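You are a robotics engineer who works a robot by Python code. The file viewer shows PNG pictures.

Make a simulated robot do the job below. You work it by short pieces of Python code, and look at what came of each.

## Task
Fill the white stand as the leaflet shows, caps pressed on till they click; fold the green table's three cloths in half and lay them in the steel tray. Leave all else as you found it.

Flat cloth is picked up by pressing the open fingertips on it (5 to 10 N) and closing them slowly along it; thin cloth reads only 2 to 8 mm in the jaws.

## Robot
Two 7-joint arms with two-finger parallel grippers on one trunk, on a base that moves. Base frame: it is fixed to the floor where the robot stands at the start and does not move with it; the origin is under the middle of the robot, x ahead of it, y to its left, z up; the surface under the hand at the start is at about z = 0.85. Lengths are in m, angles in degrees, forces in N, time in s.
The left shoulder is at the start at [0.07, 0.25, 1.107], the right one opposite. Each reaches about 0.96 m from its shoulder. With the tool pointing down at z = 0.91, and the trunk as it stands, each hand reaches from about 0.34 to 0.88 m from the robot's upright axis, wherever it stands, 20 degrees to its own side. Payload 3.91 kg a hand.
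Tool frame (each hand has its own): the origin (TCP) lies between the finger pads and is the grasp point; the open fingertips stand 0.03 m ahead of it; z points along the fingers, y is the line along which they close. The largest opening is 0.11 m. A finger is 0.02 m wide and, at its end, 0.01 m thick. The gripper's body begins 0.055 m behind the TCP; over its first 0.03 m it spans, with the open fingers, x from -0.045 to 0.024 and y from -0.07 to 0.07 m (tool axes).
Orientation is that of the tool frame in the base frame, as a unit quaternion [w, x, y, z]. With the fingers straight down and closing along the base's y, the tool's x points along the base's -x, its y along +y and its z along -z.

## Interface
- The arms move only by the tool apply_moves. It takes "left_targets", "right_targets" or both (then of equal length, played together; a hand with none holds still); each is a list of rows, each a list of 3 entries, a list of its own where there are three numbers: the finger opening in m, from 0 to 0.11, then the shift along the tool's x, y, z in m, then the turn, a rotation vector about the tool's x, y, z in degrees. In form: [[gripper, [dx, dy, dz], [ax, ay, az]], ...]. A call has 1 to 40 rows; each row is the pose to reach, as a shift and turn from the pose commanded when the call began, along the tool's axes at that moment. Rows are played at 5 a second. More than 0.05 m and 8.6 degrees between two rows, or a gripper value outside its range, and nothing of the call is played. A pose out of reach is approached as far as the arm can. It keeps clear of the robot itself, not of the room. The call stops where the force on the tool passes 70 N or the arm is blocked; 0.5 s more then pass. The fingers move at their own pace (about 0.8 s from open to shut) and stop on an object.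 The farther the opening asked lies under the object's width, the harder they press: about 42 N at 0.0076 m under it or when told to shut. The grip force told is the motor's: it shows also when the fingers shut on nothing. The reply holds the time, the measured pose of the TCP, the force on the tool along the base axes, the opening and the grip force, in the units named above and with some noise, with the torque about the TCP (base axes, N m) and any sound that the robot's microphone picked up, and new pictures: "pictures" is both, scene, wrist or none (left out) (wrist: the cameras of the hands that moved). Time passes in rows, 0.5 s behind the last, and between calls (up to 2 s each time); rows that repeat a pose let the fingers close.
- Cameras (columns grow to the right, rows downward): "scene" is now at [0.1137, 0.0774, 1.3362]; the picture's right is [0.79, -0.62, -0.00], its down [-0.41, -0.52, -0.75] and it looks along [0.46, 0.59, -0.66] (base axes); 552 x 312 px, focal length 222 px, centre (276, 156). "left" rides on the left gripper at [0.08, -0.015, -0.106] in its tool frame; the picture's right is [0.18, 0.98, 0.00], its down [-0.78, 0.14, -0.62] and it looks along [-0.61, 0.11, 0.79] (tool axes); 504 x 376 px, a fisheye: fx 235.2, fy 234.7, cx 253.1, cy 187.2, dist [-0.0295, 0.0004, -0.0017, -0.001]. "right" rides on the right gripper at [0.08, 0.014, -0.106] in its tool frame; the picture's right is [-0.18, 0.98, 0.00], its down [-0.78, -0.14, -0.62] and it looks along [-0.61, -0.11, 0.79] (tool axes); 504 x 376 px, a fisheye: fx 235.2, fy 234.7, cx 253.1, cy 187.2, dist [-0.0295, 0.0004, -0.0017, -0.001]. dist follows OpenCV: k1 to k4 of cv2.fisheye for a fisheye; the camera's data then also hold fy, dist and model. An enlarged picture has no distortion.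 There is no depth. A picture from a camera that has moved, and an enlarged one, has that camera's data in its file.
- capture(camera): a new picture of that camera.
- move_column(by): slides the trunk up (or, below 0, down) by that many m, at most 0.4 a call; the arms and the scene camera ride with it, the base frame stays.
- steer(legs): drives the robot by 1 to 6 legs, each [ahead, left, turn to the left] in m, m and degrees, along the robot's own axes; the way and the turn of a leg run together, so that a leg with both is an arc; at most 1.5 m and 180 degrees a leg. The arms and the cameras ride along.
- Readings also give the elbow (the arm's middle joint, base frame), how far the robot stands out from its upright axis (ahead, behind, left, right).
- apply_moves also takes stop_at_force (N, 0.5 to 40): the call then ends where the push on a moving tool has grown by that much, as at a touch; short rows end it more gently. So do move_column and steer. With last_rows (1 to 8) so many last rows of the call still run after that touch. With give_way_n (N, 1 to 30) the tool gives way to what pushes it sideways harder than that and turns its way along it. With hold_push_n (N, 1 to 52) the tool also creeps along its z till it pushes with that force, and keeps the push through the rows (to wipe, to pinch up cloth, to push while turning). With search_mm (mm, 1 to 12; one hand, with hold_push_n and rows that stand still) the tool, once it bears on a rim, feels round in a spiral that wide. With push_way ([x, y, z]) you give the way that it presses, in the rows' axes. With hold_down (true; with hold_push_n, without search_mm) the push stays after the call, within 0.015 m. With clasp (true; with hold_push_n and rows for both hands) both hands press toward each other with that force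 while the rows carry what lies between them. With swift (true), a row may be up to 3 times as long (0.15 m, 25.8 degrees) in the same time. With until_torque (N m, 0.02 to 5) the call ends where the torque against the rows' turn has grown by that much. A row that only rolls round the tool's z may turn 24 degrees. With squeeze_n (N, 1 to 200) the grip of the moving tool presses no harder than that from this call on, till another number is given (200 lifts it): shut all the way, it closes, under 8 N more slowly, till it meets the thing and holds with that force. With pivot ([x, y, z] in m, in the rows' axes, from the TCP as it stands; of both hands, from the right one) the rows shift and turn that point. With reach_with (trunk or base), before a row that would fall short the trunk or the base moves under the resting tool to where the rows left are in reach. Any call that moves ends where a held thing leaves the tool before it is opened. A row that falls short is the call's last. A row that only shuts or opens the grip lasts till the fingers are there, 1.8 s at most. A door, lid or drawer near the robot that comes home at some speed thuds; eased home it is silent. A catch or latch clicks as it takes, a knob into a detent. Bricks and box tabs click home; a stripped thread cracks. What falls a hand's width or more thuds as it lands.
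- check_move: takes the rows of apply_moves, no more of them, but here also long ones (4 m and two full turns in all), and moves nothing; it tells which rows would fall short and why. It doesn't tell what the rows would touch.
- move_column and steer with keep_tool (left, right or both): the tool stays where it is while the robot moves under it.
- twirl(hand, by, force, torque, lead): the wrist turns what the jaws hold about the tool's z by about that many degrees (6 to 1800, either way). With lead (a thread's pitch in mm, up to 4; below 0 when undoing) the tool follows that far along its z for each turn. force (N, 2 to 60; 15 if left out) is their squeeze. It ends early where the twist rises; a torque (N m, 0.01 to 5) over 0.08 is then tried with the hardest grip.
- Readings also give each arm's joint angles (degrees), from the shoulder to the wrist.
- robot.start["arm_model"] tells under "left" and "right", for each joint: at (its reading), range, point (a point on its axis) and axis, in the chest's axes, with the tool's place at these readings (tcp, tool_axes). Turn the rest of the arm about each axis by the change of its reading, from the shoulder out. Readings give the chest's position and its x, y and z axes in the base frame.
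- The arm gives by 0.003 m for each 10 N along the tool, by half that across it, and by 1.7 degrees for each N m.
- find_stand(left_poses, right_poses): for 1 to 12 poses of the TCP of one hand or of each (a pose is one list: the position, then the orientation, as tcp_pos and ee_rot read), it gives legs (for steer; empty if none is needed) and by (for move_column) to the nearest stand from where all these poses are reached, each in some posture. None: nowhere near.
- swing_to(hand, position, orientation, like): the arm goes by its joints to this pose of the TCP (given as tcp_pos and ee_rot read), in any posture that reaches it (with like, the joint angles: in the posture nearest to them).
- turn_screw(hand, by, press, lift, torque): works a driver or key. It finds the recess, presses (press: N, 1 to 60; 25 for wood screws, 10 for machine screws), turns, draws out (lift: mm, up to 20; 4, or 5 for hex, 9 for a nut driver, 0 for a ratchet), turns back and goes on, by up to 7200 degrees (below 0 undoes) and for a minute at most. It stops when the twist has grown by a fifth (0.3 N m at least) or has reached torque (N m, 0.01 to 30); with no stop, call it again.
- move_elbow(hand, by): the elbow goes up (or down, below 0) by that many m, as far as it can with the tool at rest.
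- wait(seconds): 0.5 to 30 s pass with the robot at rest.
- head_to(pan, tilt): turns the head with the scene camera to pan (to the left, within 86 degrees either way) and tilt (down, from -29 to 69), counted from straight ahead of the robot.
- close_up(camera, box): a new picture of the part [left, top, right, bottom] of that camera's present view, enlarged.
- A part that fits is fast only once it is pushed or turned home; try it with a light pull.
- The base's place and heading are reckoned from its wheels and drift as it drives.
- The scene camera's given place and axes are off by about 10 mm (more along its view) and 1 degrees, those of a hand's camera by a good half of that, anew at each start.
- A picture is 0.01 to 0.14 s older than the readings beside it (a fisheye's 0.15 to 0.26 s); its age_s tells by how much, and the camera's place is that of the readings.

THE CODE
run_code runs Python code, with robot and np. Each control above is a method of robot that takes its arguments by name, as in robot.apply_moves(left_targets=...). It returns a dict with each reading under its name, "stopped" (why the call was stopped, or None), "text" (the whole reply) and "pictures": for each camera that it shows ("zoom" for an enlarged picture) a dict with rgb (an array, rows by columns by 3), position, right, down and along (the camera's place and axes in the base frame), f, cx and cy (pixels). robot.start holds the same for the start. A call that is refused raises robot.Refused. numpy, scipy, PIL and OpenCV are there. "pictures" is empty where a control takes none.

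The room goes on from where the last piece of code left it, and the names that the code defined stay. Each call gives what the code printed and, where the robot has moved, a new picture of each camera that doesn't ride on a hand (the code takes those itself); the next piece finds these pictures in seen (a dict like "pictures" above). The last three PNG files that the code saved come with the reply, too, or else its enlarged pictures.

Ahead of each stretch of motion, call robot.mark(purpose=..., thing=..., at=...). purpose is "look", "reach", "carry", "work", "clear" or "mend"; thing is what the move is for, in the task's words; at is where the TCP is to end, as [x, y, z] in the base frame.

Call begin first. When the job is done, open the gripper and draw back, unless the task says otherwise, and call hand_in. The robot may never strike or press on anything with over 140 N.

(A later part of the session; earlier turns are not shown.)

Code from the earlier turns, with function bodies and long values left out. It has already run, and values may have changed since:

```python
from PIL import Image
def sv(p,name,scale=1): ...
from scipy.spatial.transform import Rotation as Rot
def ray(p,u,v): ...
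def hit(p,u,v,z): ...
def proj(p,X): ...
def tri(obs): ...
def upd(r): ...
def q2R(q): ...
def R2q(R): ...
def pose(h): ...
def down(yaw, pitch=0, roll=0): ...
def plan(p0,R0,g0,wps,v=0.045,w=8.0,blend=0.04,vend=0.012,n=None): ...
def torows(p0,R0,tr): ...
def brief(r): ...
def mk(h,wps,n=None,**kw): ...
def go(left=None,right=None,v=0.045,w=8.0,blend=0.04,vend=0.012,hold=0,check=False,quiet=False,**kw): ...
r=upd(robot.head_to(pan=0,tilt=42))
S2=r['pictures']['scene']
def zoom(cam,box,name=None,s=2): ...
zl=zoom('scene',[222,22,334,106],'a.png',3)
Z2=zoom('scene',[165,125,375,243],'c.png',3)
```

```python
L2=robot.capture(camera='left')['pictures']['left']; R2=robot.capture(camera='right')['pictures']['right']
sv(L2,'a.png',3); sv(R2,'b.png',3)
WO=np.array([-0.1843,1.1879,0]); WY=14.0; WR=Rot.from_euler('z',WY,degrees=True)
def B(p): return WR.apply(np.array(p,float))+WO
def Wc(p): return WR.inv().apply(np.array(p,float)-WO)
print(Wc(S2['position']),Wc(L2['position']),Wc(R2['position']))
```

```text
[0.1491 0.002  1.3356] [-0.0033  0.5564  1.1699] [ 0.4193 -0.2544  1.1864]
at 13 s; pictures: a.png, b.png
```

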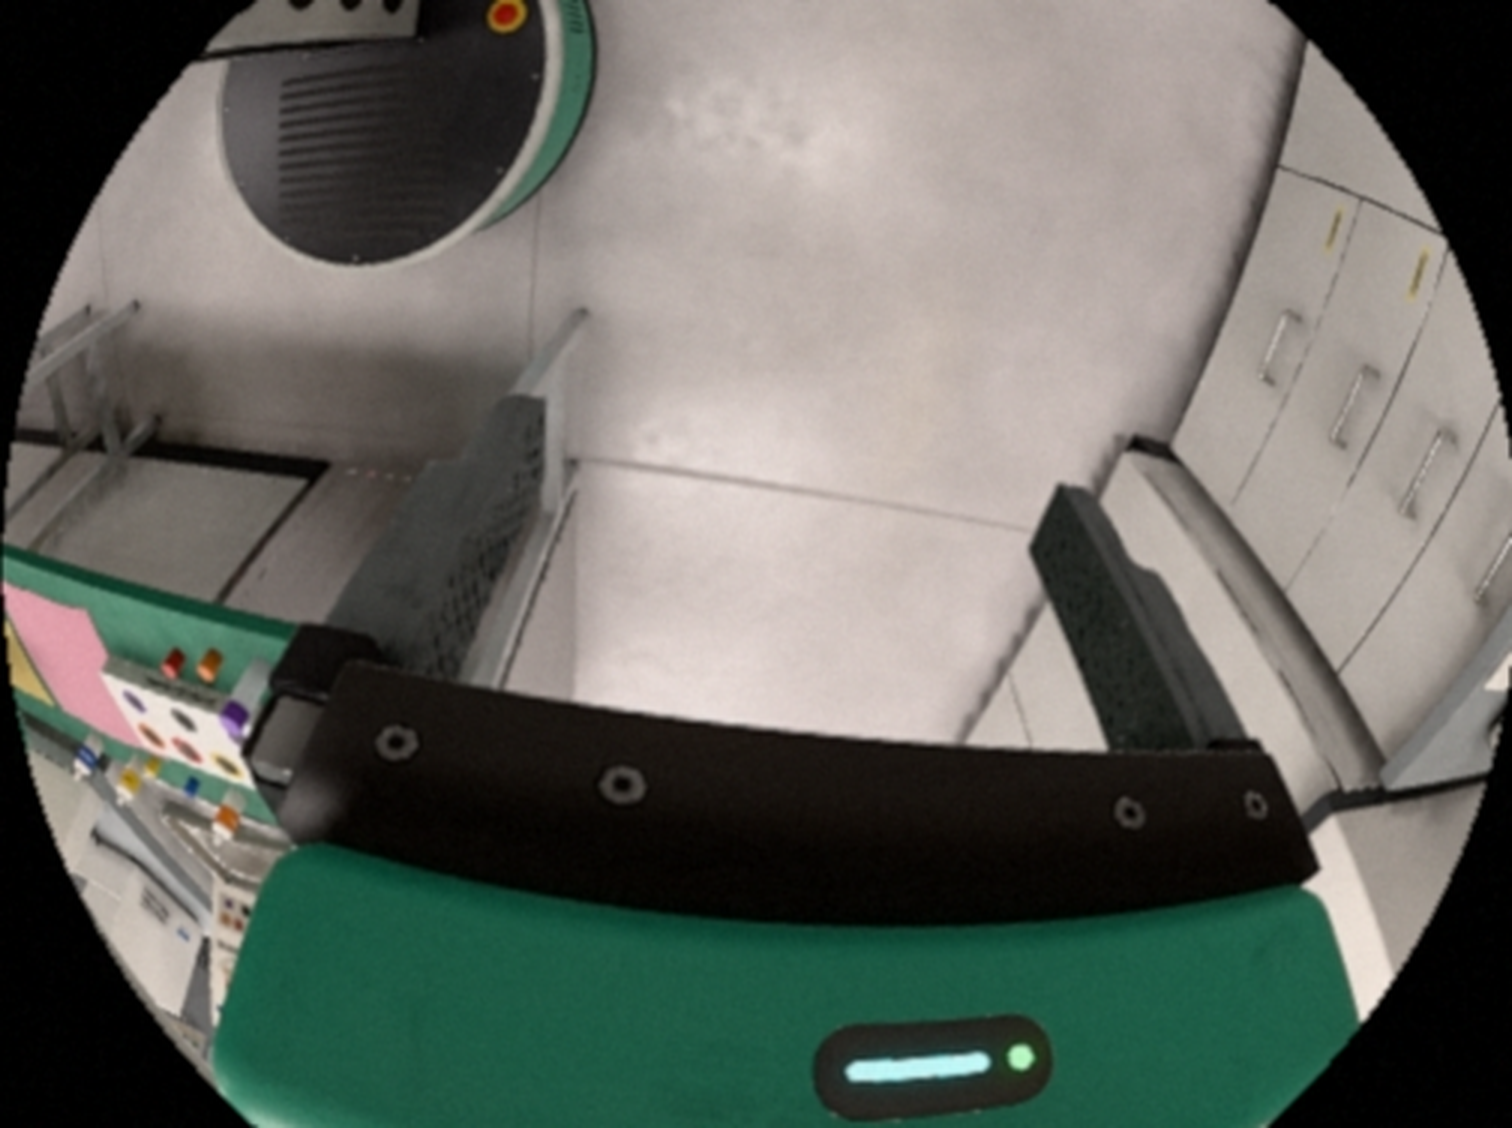

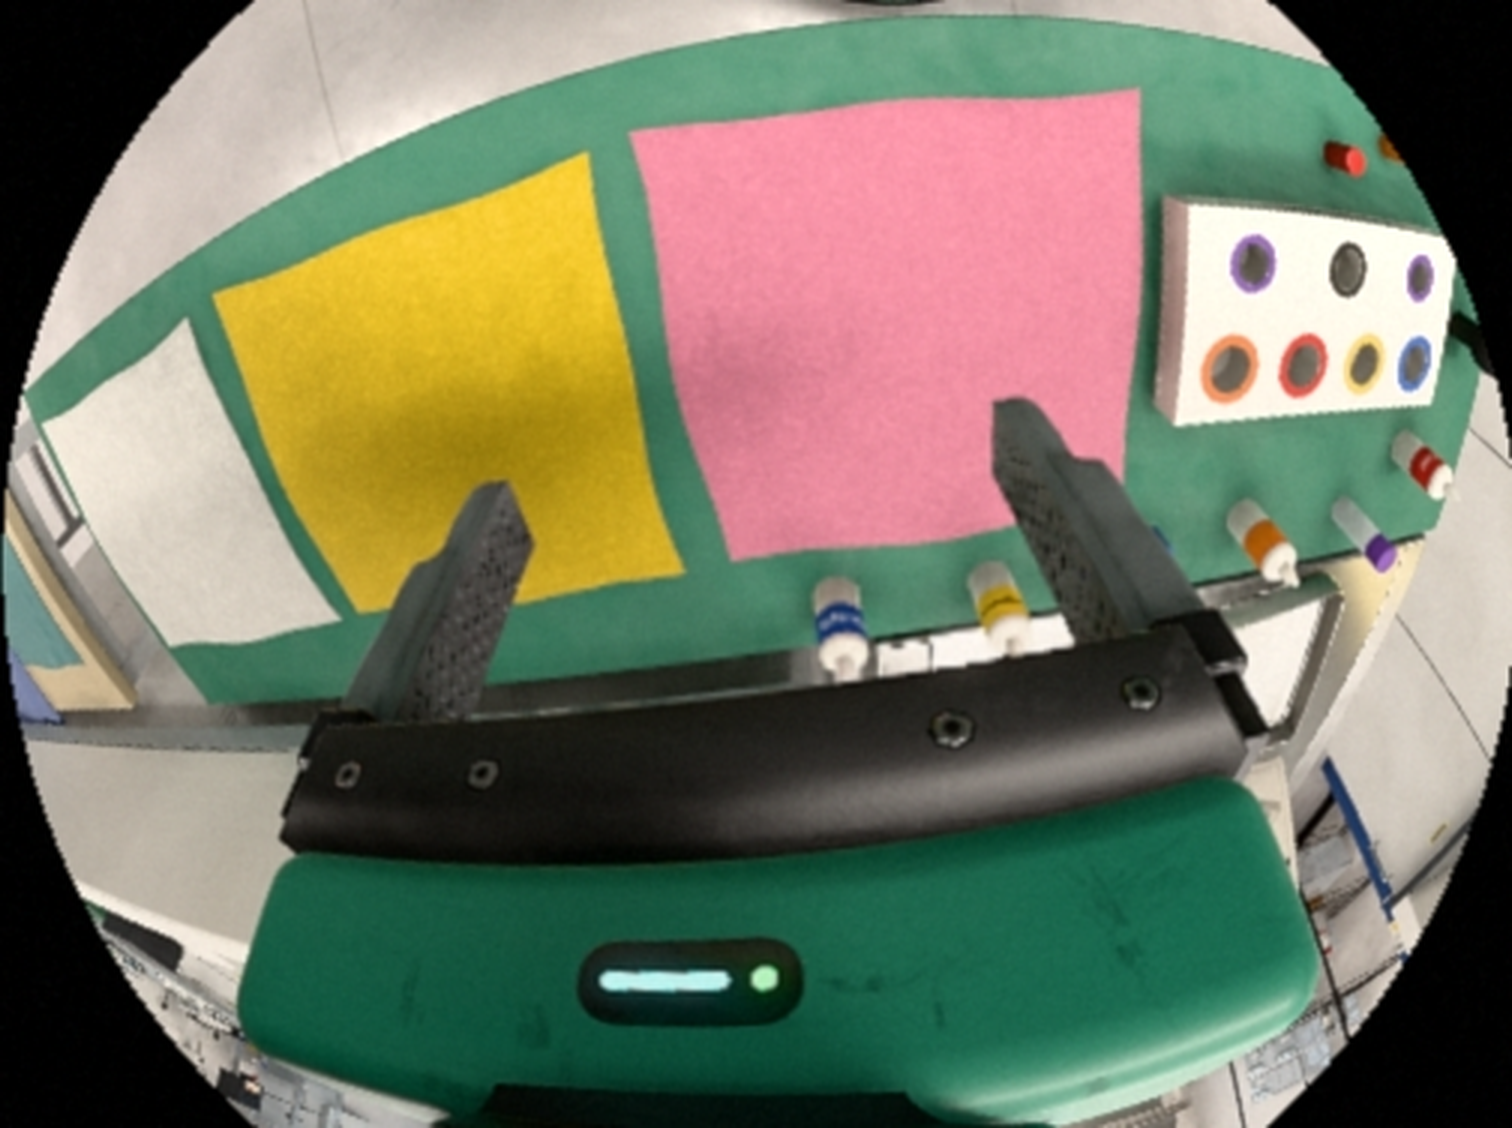

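```python
pts={
'pinkFL':[(Z2,1117/3,852/3),(R2,1139/3,88/3)],
'pinkFR':[(S2,826/2,467/2),(R2,630/3,131/3)],
'pinkBR':[(S2,762/2,321/2),(R2,732/3,561/3)],
'yelFL':[(S2,843/2,463/2),(R2,588/3,152/3)],
'yelFR':[(S2,1066/2,473/2),(R2,213/3,294/3)],
'yelBL':[(S2,779/2,319/2),(R2,684/3,572/3)],
'yelBR':[(S2,941/2,322/2),(R2,358/3,613/3)],
'whBL':[(S2,952/2,320/2),(R2,340/3,621/3)],
'standFR':[(Z2,1078/3,635/3),(R2,1187/3,202/3)],
'standBR':[(Z2,1056/3,352/3),(R2,1175/3,425/3)],
'hO':[(Z2,961/3,416/3),(R2,1229/3,369/3)],
'hR':[(Z2,792/3,415/3),(R2,1303/3,365/3)],
'hY':[(Z2,624/3,414/3),(R2,1364/3,364/3)],
'hB':[(Z2,456/3,413/3),(R2,1414/3,363/3)],
'hPr':[(Z2,934/3,556/3),(R2,1253/3,264/3)],
'hK':[(Z2,690/3,555/3),(R2,1348/3,269/3)],
'hPl':[(Z2,449/3,553/3),(R2,1420/3,277/3)],
'capRtop':[(Z2,638/3,745/3),(R2,1354/3,160/3)],
'tipO':[(Z2,812/3,90/3),(R2,1296/3,584/3)],
'tubeBtop':[(Z2,541/3,97/3),(R2,1385/3,560/3)],
}
for k,o in pts.items():
    X,e=tri(o); print(k,Wc(X),np.round(e,4))
```

```text
pinkFL [ 0.4184 -0.0681  0.8496] [0.0035 0.0035]
pinkFR [ 0.4187 -0.3193  0.8448] [0.0045 0.0045]
pinkBR [ 0.6513 -0.3165  0.8701] [0.0078 0.0078]
yelFL [ 0.4237 -0.3414  0.8451] [0.0047 0.0047]
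yelFR [ 0.417  -0.6147  0.8292] [0.004 0.004]
yelBL [ 0.6575 -0.346   0.8674] [0.007 0.007]
yelBR [ 0.6904 -0.6377  0.824 ] [0.0084 0.0084]
whBL [ 0.7053 -0.6737  0.8133] [0.0074 0.0074]
standFR [ 0.4748 -0.0595  0.8793] [0.0029 0.0029]
standBR [ 0.5959 -0.0615  0.8835] [0.0041 0.0041]
hO [ 0.566  -0.0262  0.8811] [0.0034 0.0034]
hR [0.5657 0.0327 0.8813] [0.003 0.003]
hY [0.566  0.0915 0.8813] [0.0029 0.0029]
hB [0.5658 0.1503 0.8812] [0.0024 0.0024]
hPr [ 0.5058 -0.0152  0.8799] [0.0035 0.0035]
hK [0.5054 0.0639 0.88  ] [0.0029 0.0029]
hPl [0.5052 0.1419 0.8806] [0.0025 0.0025]
capRtop [0.4402 0.0749 0.8709] [0.0022 0.0022]
tipO [0.6883 0.0274 0.9306] [0.0027 0.0027]
tubeBtop [0.6982 0.1342 0.9191] [0.0024 0.0024]
at 13 s; pictures: none, as the robot has not moved
```

```python
from PIL import ImageDraw
def overlay(p,pts,name,s=2,lines=[]):
    im=Image.fromarray(p['rgb']); im=im.resize((int(im.width*s),int(im.height*s)),Image.LANCZOS); d=ImageDraw.Draw(im)
    for X in pts:
        u,v=proj(p,X)*s; d.line([u-5,v,u+5,v],fill=(255,0,255)); d.line([u,v-5,u,v+5],fill=(255,0,255))
    for Ln in lines:
        d.line([tuple(proj(p,X)*s) for X in Ln],fill=(0,255,255))
    im.save(name)
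pr,Rr=pose('right')
fp=[pr+Rr.apply([x,y,z]) for x in(-0.01,0.01) for y in(-0.065,-0.055,0.055,0.065) for z in (0.03,)]+[pr+Rr.apply([x,y,0]) for x in(-0.01,0.01) for y in(-0.055,0.055)]
za=zoom('right',[105,145,205,245]); overlay(za,fp,'a.png',2.5)
zb=zoom('right',[310,120,410,220]); overlay(zb,fp,'b.png',2.5)
print({k:v for k,v in za.items() if k!='rgb'},za['rgb'].shape)
zc=zoom('scene',[370,60,510,160]); overlay(zc,fp,'c.png',3)
```

```text
{'position': array([0.2841, 1.0425, 1.1864]), 'right': array([-0.0654,  0.9978, -0.0001]), 'down': array([0.7853, 0.0516, 0.6169]), 'along': array([ 0.6156,  0.0403, -0.7871]), 'f': 908.8, 'cx': 692.4, 'cy': 213.8, 'age_s': 0.211} (504, 504, 3)
at 13 s; pictures: a.png, b.png, c.png
```

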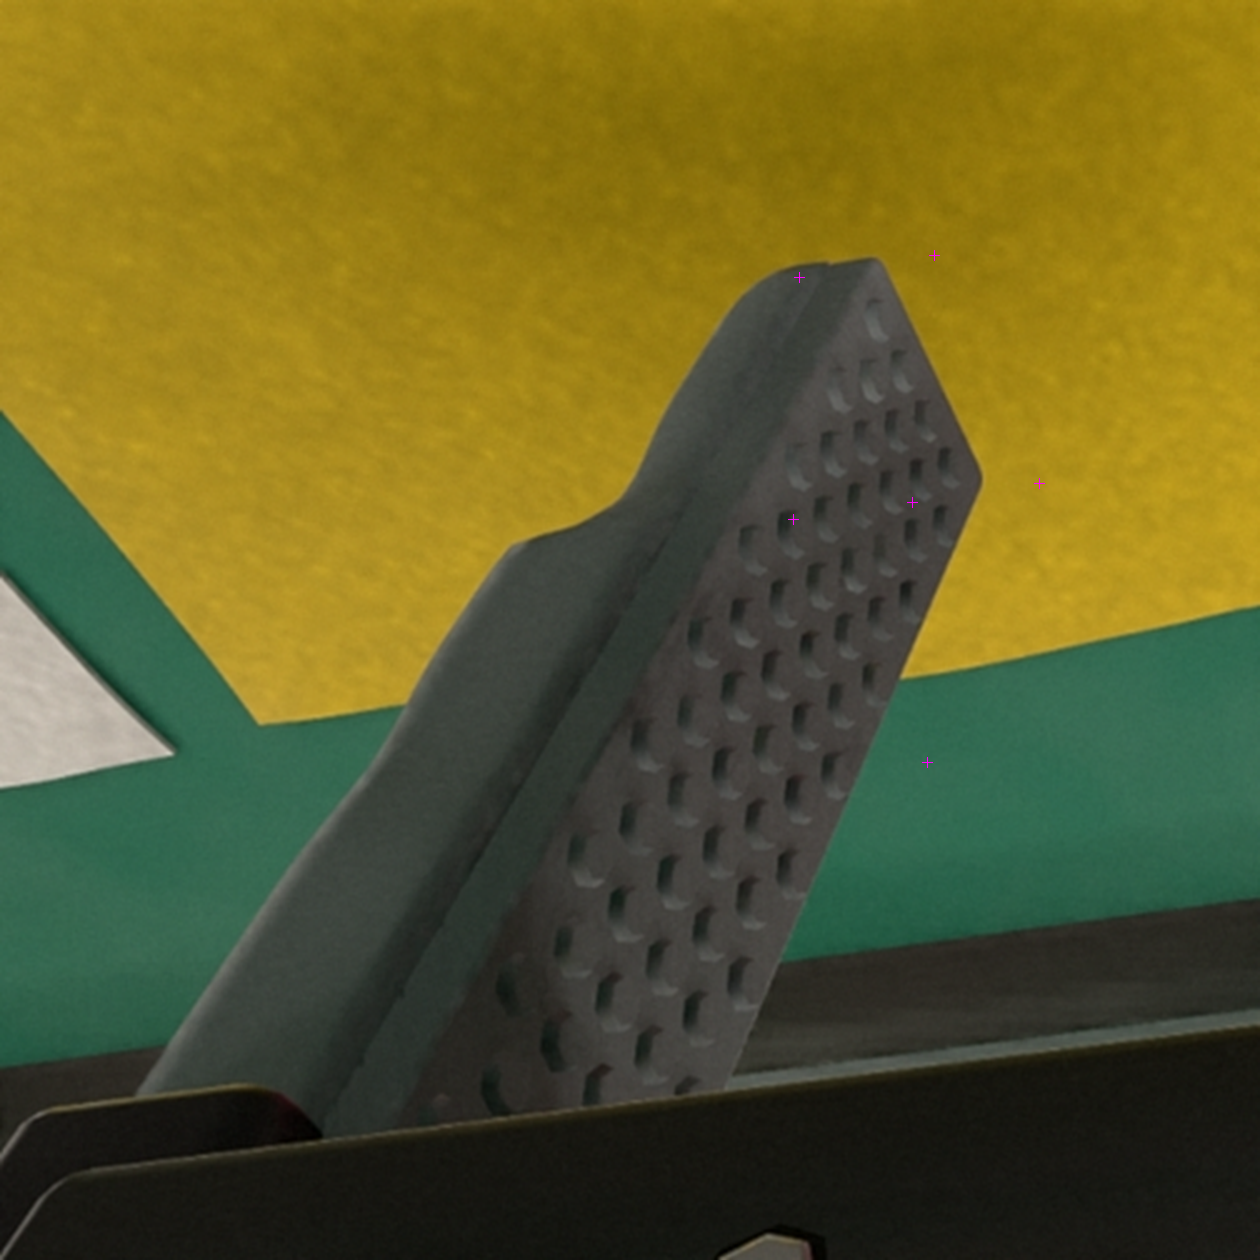

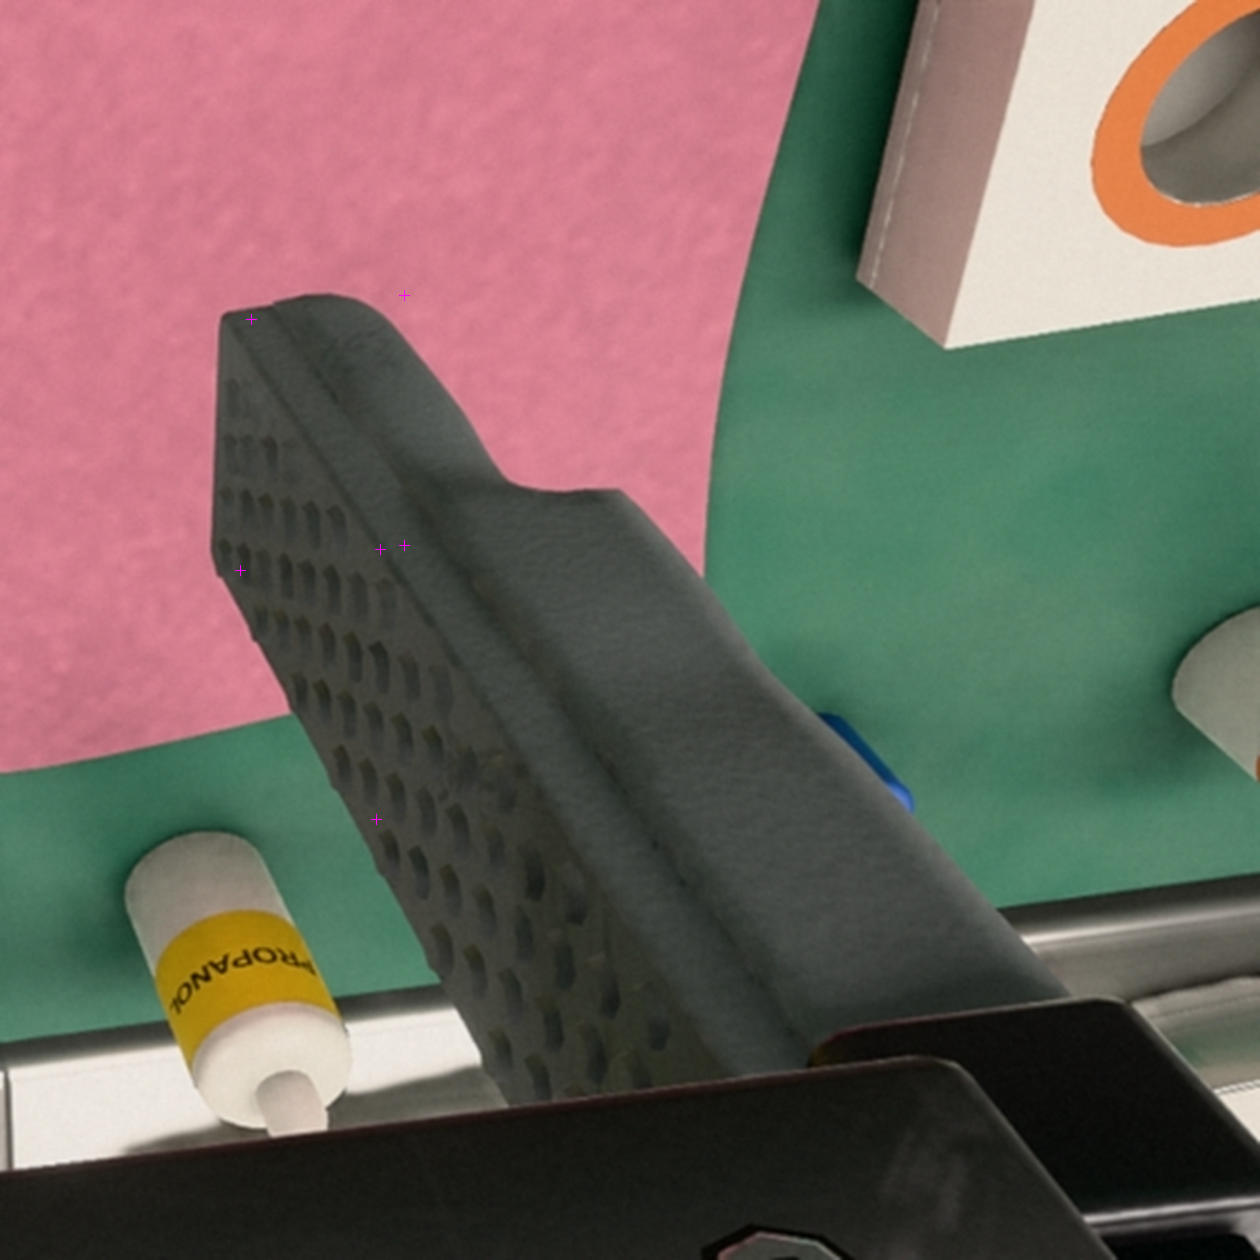

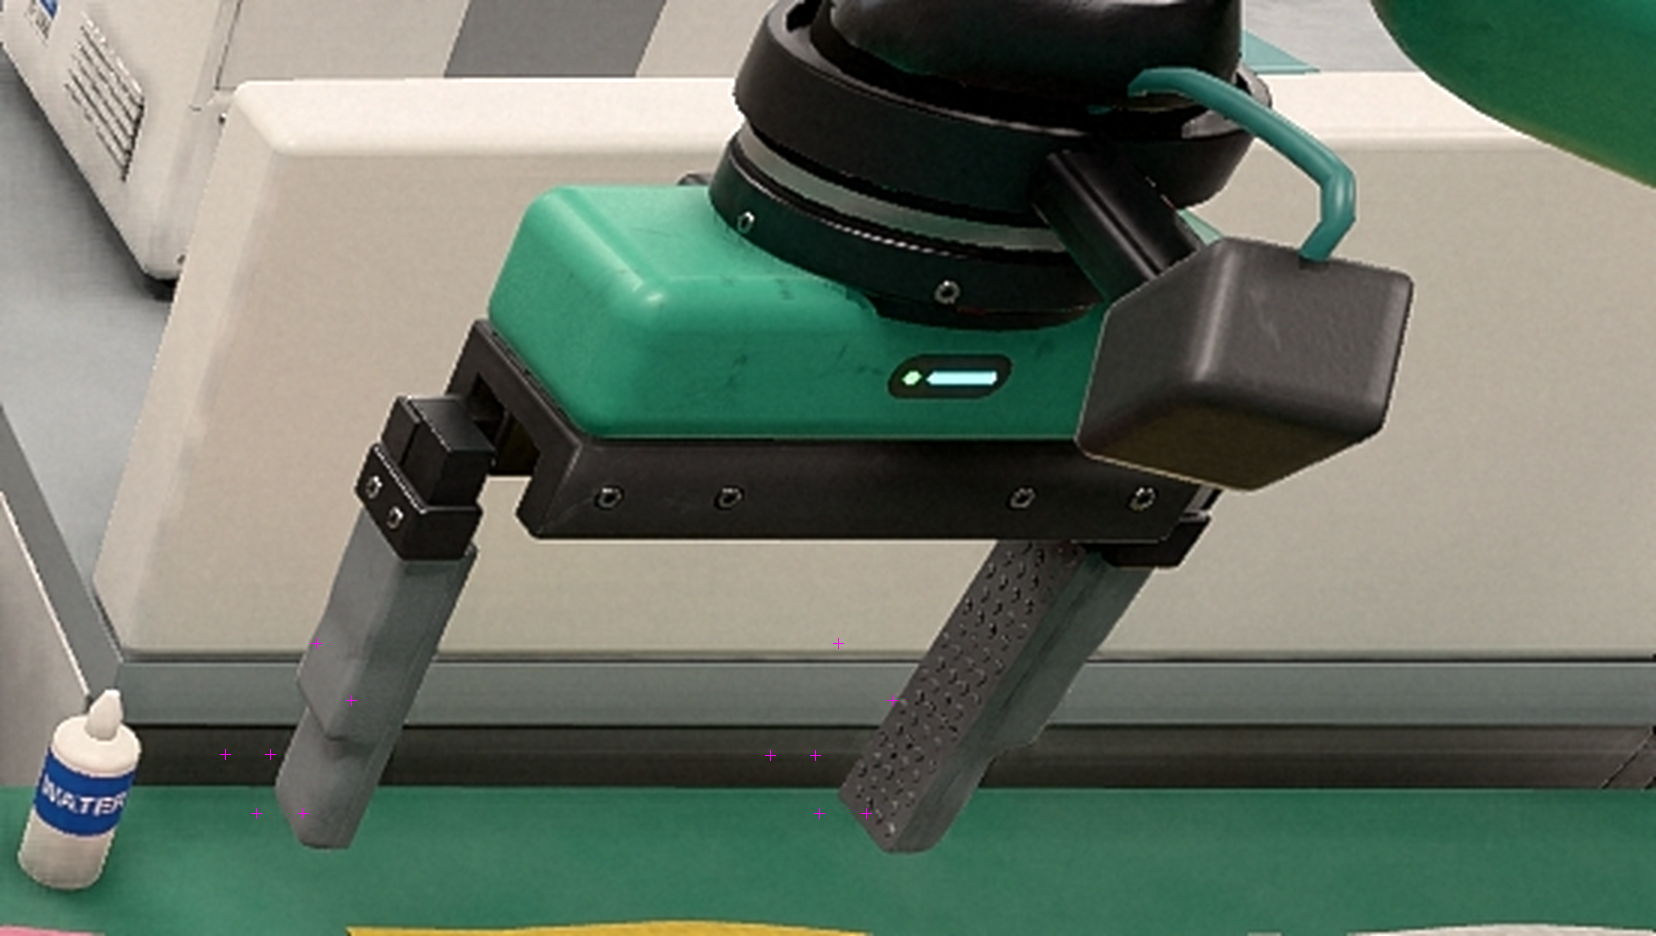

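```python
from scipy.optimize import least_squares
from scipy.ndimage import map_coordinates, gaussian_filter
CAL={'scene':np.zeros(6),'left':np.zeros(6),'right':np.zeros(6)}
def cor(p,cam,c=None,e=None):
    c=CAL[cam] if c is None else c
    M=np.stack([p['right'],p['down'],p['along']],1)
    U,_,Vt=np.linalg.svd(M); M=U@Vt
    M2=M@Rot.from_rotvec(c[3:]).as_matrix(); pos=p['position']+M@c[:3]
    if e is not None:
        pos=pos+e[:3]; M2=Rot.from_rotvec(e[3:]).as_matrix()@M2
    q=dict(p); q['position']=pos; q['right'],q['down'],q['along']=M2.T
    return q
def projN(p,X):
    X=np.asarray(X,float)-p['position']
    c=np.stack([X@p['right'],X@p['down'],X@p['along']],-1)
    if p.get('model')=='fisheye':
        r=np.hypot(c[...,0],c[...,1]); th=np.arctan2(r,c[...,2]); k=p['dist']
        td=th*(1+k[0]*th**2+k[1]*th**4+k[2]*th**6+k[3]*th**8)
        return np.stack([p['cx']+p['f']*td*c[...,0]/r,p['cy']+p['fy']*td*c[...,1]/r],-1)
    return np.stack([p['cx']+p['f']*c[...,0]/c[...,2],p['cy']+p.get('fy',p['f'])*c[...,1]/c[...,2]],-1)
def samp(p,X):
    uv=projN(p,X)-0.5; im=p['rgb'].astype(float)
    return np.stack([map_coordinates(im[...,k],[uv[...,1],uv[...,0]],order=1,cval=np.nan) for k in range(3)],-1)
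def ortho(p,xr,yr,z,res=0.0005,name=None,grid=0.02):
    xs=np.arange(xr[1],xr[0],-res); ys=np.arange(yr[1],yr[0],-res)
    XX,YY=np.meshgrid(xs,ys,indexing='ij')
    P=WR.apply(np.stack([XX,YY,np.full_like(XX,z)],-1).reshape(-1,3)).reshape(*XX.shape,3)+WO
    im=np.nan_to_num(samp(p,P)).astype(np.uint8)
    if name:
        I=Image.fromarray(im); d=ImageDraw.Draw(I)
        if grid:
            for x in np.arange(np.ceil(xr[0]/grid)*grid,xr[1],grid):
                v=(xr[1]-x)/res; d.text((2,v-5),'%.2f'%x,fill=(0,0,255))
                for y in np.arange(np.ceil(yr[0]/grid)*grid,yr[1],grid):
                    u=(yr[1]-y)/res; d.line([u-2,v,u+2,v],fill=(0,0,255)); d.line([u,v-2,u,v+2],fill=(0,0,255))
            for y in np.arange(np.ceil(yr[0]/grid)*grid,yr[1],grid): d.text(((yr[1]-y)/res-10,2),'%.2f'%y,fill=(0,0,255))
        I.save(name)
    return im
def ringfit(p,c,r0,span=0.005,it=3):
    c=np.array(c,float)
    for k in range(it):
        a=np.linspace(0,2*np.pi,90,endpoint=False); rr=np.arange(r0-span,r0+span,0.0001)
        P=c+np.stack([np.cos(a)[:,None]*rr,np.sin(a)[:,None]*rr,0*a[:,None]*rr],-1)
        s=samp(p,P); m=s.min(-1); m=gaussian_filter(m,(0,3),mode='nearest'); g=np.gradient(m,axis=1)
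        ok=np.isfinite(g).all(1); g=np.nan_to_num(g); j=g.argmax(1); st=g.max(1)
        ok&=(st>0.35*np.percentile(st,75))&(j>1)&(j<len(rr)-2)
        E=P[np.arange(len(a)),j][ok,:2]
        if len(E)<20: return None
        f=least_squares(lambda x:np.hypot(*(E-x[:2]).T)-x[2],[c[0],c[1],r0],loss='cauchy',f_scale=0.0003)
        c[:2]=f.x[:2]; r0=f.x[2]; span=max(0.002,span*0.6)
    return c,r0,int((abs(f.fun)<0.0005).sum()),float(np.median(abs(f.fun)))
RN=['hO','hR','hY','hB','hPr','hK','hPl']
RR0=dict(hO=.021,hR=.021,hY=.021,hB=.021,hPr=.0165,hK=.0175,hPl=.0165)
ZS=zoom('scene',[196,160,310,215]); ZR=zoom('right',[378,58,490,150])
ringobs={}
for nm,pp,src in (('S',ZS,0),('R',ZR,1)):
    for k in RN:
        o=pts[k][src]; c=hit(o[0],o[1],o[2],0.881)
        f=ringfit(pp,c,RR0[k],span=0.004)
        if f: ringobs[nm,k]=projN(pp,f[0]); print(nm,k,Wc(f[0]),np.round(f[1:],4))
sv(ZS,'a.png',2.5); sv(ZR,'b.png',2.5)
```

```text
S hO [ 0.562  -0.0275  0.881 ] [ 0.0211 90.      0.0001]
S hR [0.5623 0.0316 0.881 ] [ 0.021  90.      0.0001]
S hY [0.5626 0.0904 0.881 ] [ 0.0211 90.      0.0001]
S hB [0.563  0.1491 0.881 ] [ 0.0209 90.      0.0001]
S hPr [ 0.5008 -0.0165  0.881 ] [ 0.0167 90.      0.0001]
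S hK [0.5014 0.0622 0.881 ] [ 0.0176 90.      0.0001]
S hPl [0.5021 0.1405 0.881 ] [ 0.0165 90.      0.0001]
R hO [ 0.5704 -0.0218  0.881 ] [ 0.0211 88.      0.0001]
R hR [0.5701 0.0371 0.881 ] [ 0.0209 83.      0.0002]
R hY [0.5697 0.0958 0.881 ] [ 0.021  88.      0.0001]
R hB [0.5694 0.1543 0.881 ] [ 0.0209 82.      0.0002]
R hPr [ 0.5089 -0.0121  0.881 ] [ 0.0166 89.      0.0001]
R hK [0.5085 0.0664 0.881 ] [ 0.0175 90.      0.0001]
R hPl [0.5083 0.1445 0.881 ] [ 0.0166 90.      0.0001]
at 13 s; pictures: a.png, b.png
```

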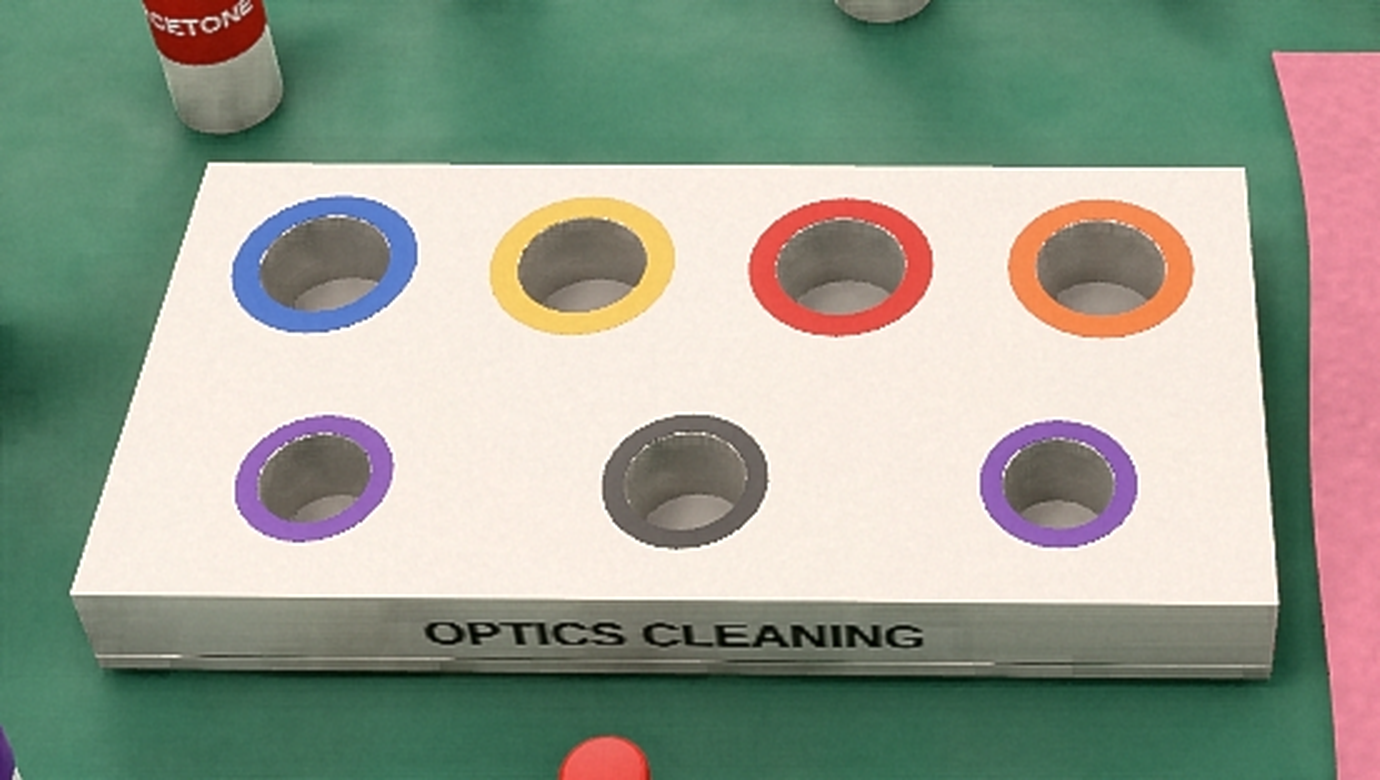

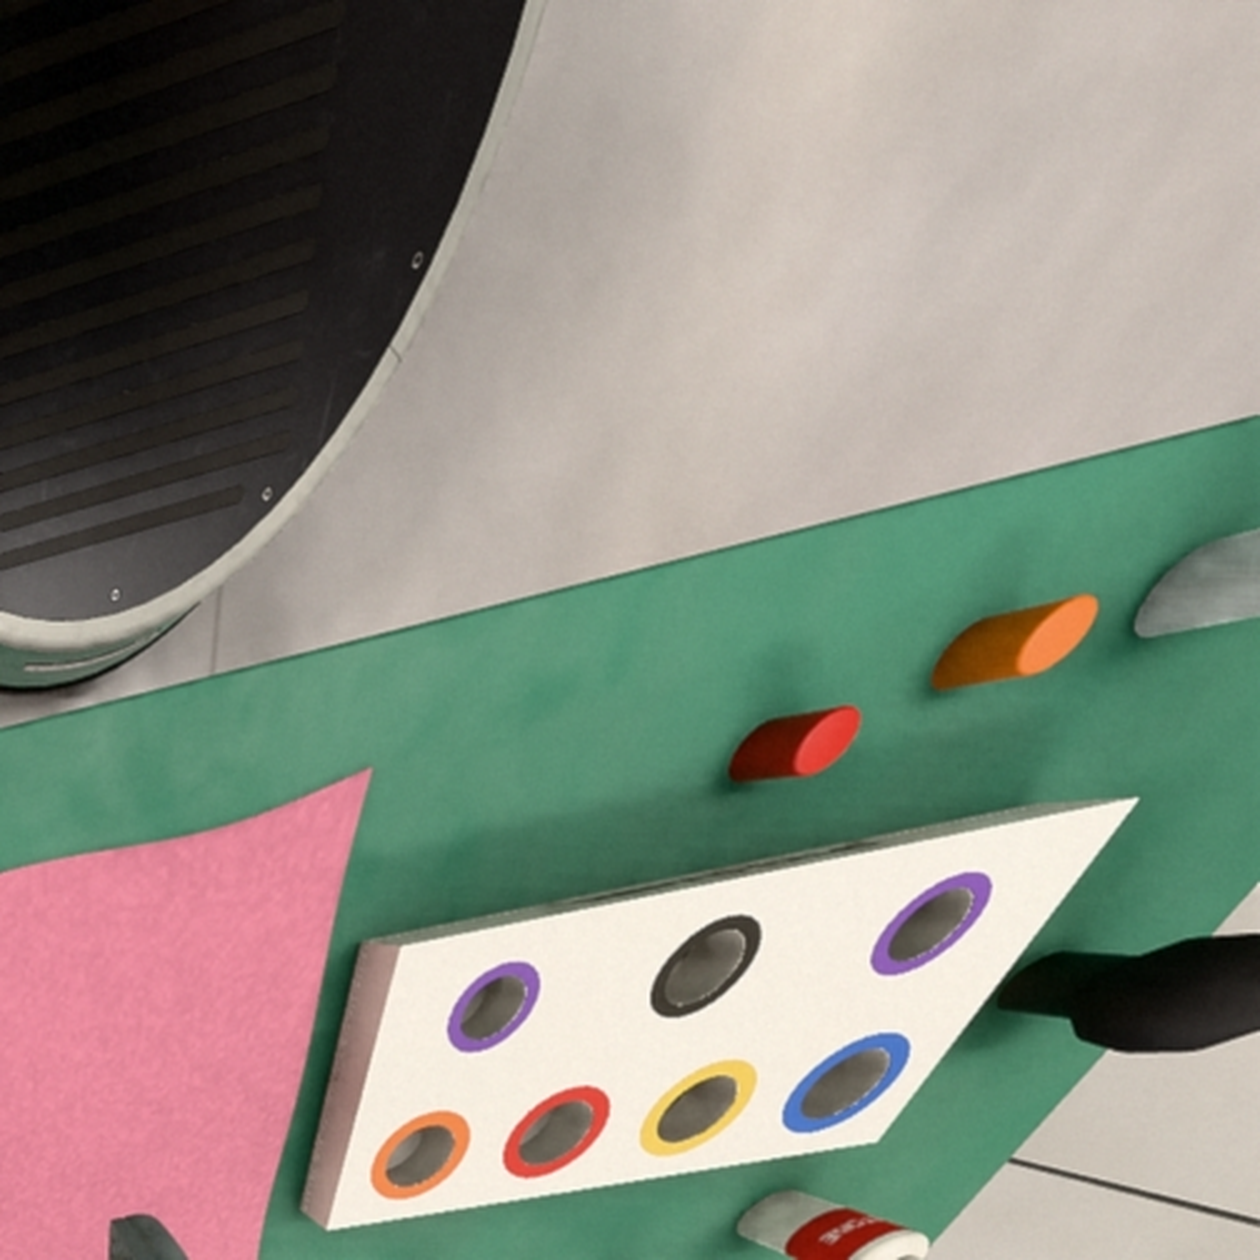

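```python
VIEWS={}; OBS=[]; TOBS=[]; PT={}; ZG={}; ZV={'stand':0.881,'table':0.85}; VE={}
def addview(i,cam,st=0.0015,sr=0.2):
    VIEWS[i]=dict(cam=cam,st=st,sr=np.radians(sr)); VE[i]=np.zeros(6)
    if cam!='scene': VIEWS[i]['pose']=pose(cam)
def addobs(i,p,name,u,v,s=1.0): OBS.append((i,{k:x for k,x in p.items() if k!='rgb'},name,np.array([u,v],float),s))
def addtool(i,p,iv,X,u,v,s=1.0): TOBS.append((i,{k:x for k,x in p.items() if k!='rgb'},iv,np.array(X,float),np.array([u,v],float),s))
def cv(i,p): return cor(p,VIEWS[i]['cam'],e=VE[i])
def solve(show=True):
    names=sorted({o[2] for o in OBS}); cams=list(CAL); vs=list(VIEWS); zs=list(ZV)
    for n in names:
        if n not in PT:
            oo=[(cv(o[0],o[1]),*o[3]) for o in OBS if o[2]==n]
            PT[n]=hit(*oo[0],ZV[ZG[n]]) if n in ZG else tri(oo)[0]
    x0=np.concatenate([CAL[c] for c in cams]+[VE[v] for v in vs]+[[ZV[z] for z in zs]]+[PT[n] for n in names])
    def un(x):
        C={c:x[6*i:6*i+6] for i,c in enumerate(cams)}; k=6*len(cams)
        E={v:x[k+6*i:k+6*i+6] for i,v in enumerate(vs)}; k+=6*len(vs)
        Z={z:x[k+i] for i,z in enumerate(zs)}; k+=len(zs)
        return C,E,Z,{n:x[k+3*i:k+3*i+3] for i,n in enumerate(names)}
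    def f(x,det=False):
        C,E,Z,P=un(x); r=[]; cache={}
        def cc(i,p):
            if i not in cache: cache[i]=cor(p,None,C[VIEWS[i]['cam']],E[i])
            q=dict(p); 
            for k in('position','right','down','along'): q[k]=cache[i][k]
            return q
        for i,p,n,uv,s in OBS:
            d=(projN(cc(i,p),P[n])-uv); r+=list(d/s)
            if det and np.linalg.norm(d)>2*s: print('  res',i,n,d)
        for i,p,iv,X,uv,s in TOBS:
            tp,tR=VIEWS[iv]['pose']; cp=VIEWS[iv]['cpos']; e=E[iv]
            Xw=cp+e[:3]+Rot.from_rotvec(e[3:]).apply(tp+tR.apply(X)-cp)
            d=(projN(cc(i,p),Xw)-uv); r+=list(d/s)
            if det: print('  tool',i,X,d)
        for c in cams:
            k=1 if c=='scene' else 0.55
            r+=list(C[c][:3]/(0.008*k))+list(C[c][3:]/np.radians(0.8*k))
        for v in vs: r+=list(E[v][:3]/VIEWS[v]['st'])+list(E[v][3:]/VIEWS[v]['sr'])
        for n in names:
            if n in ZG: r.append((P[n][2]-Z[ZG[n]])/(0.0001 if ZG[n]=='stand' else 0.001))
        r+=[(Z['table']-0.85)/0.02,(Z['stand']-0.88)/0.02]
        return np.array(r)
    s=least_squares(f,x0,x_scale=0.001,loss='soft_l1',f_scale=2,max_nfev=40)
    C,E,Z,P=un(s.x); CAL.update(C); VE.update(E); ZV.update(Z); PT.update(P)
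    if show:
        f(s.x,True); print('cost',s.cost,ZV)
        for c in cams: print(c,CAL[c][:3]*1000,np.degrees(CAL[c][3:]))
        for v in vs: print(v,WR.inv().apply(VE[v][:3])*1000,np.degrees(WR.inv().apply(VE[v][3:])))
addview('S2','scene',0.0005,0.05); addview('R2','right'); VIEWS['R2']['cpos']=R2['position']
for k in RN:
    ZG[k]='stand'; addobs('S2',ZS,k,*ringobs['S',k],0.5); addobs('R2',ZR,k,*ringobs['R',k],0.5)
for k,a,b in (('sFR',(1279,604),(399,945)),('sBR',(1245,168),(329,1230)),('sFL',(70,595),(1140,797)),('sBL',(208,162),(878,1142))):
    ZG[k]='stand'; addobs('S2',ZS,k,a[0]/2.5,a[1]/2.5,1); addobs('R2',ZR,k,b[0]/2.5,b[1]/2.5,1)
for k in ['pinkFL','pinkFR','pinkBR','yelFL','yelFR','yelBL','yelBR','whBL']:
    ZG[k]='table'
    addobs('S2',pts[k][0][0],k,*pts[k][0][1:],1.0 if k=='pinkFL' else 0.7); addobs('R2',R2,k,*pts[k][1][1:],0.7)
addobs('R2',ZR,'pinkFL',372/2.5,767/2.5,1)
addtool('R2',za,'R2',[0.01,-0.055,0.03],879/2.5,257/2.5,2.5); addtool('R2',za,'R2',[-0.01,-0.055,0.03],985/2.5,478/2.5,2.5)
addtool('R2',zb,'R2',[0.01,0.055,0.03],221/2.5,313/2.5,2.5); addtool('R2',zb,'R2',[-0.01,0.055,0.03],211/2.5,562/2.5,3)
addtool('S2',zc,'R2',[-0.01,-0.055,0.03],837/3,797/3,1.2); addtool('S2',zc,'R2',[0.01,-0.055,0.03],888/3,853/3,1.2); addtool('S2',zc,'R2',[0.01,0.055,0.03],348/3,848/3,1.2)
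solve()
for k in PT: print(k,Wc(PT[k]))
```

```text
tool R2 [ 0.01  -0.055  0.03 ] [-0.2922 -2.2297]
  tool R2 [-0.01  -0.055  0.03 ] [1.1686 2.2599]
  tool R2 [0.01  0.055 0.03 ] [-0.4578 -1.0102]
  tool R2 [-0.01   0.055  0.03 ] [-0.5221  1.2998]
  tool S2 [-0.01  -0.055  0.03 ] [-0.1696 -1.6144]
  tool S2 [ 0.01  -0.055  0.03 ] [-0.3232  0.2063]
  tool S2 [0.01  0.055 0.03 ] [0.5045 0.7256]
cost 8.534478632709032 {'stand': np.float64(0.882151107579743), 'table': np.float64(0.8550156137651713)}
scene [ 6.04   -7.8038  4.1929] [-0.1185 -1.4691 -0.2272]
left [ 0.  0. -0.] [-0. -0.  0.]
right [1.8178 0.3901 2.3163] [0.125  0.3887 0.0985]
S2 [ 0.0302 -0.022   0.0096] [0.0022 0.0005 0.0037]
R2 [-0.2733  0.1988 -0.1268] [ 0.1249  0.0643 -0.055 ]
hB [0.5699 0.1596 0.8822]
hK [0.509  0.0706 0.8822]
hO [ 0.5705 -0.0181  0.8822]
hPl [0.5088 0.1496 0.8822]
hPr [ 0.5092 -0.0084  0.8822]
hR [0.5703 0.0411 0.8822]
hY [0.5701 0.1004 0.8822]
pinkBR [ 0.6699 -0.3117  0.8552]
pinkFL [ 0.422  -0.0632  0.8546]
pinkFR [ 0.4231 -0.3088  0.855 ]
sBL [0.6019 0.1941 0.8822]
sBR [ 0.6022 -0.0524  0.8822]
sFL [0.4784 0.1936 0.8821]
sFR [ 0.4792 -0.0531  0.8821]
whBL [ 0.6727 -0.6075  0.855 ]
yelBL [ 0.6735 -0.3413  0.8551]
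yelBR [ 0.6679 -0.5868  0.855 ]
yelFL [ 0.428  -0.3299  0.8551]
yelFR [ 0.42   -0.5748  0.8551]
at 13 s; pictures: none, as the robot has not moved
```

```python
Za=zoom('scene',[200,128,290,172],'a.png',3)
Zb=zoom('scene',[282,126,372,172],'b.png',3)
Zc=zoom('scene',[168,162,262,240],'c.png',3)
print(Za['rgb'].shape,Zb['rgb'].shape,Zc['rgb'].shape,Za['f'],Zb['f'],Zc['f'])
```

```text
(312, 552, 3) (312, 552, 3) (312, 552, 3) 1362.2 1362.2 888.4
at 13 s; pictures: a.png, b.png, c.png
```

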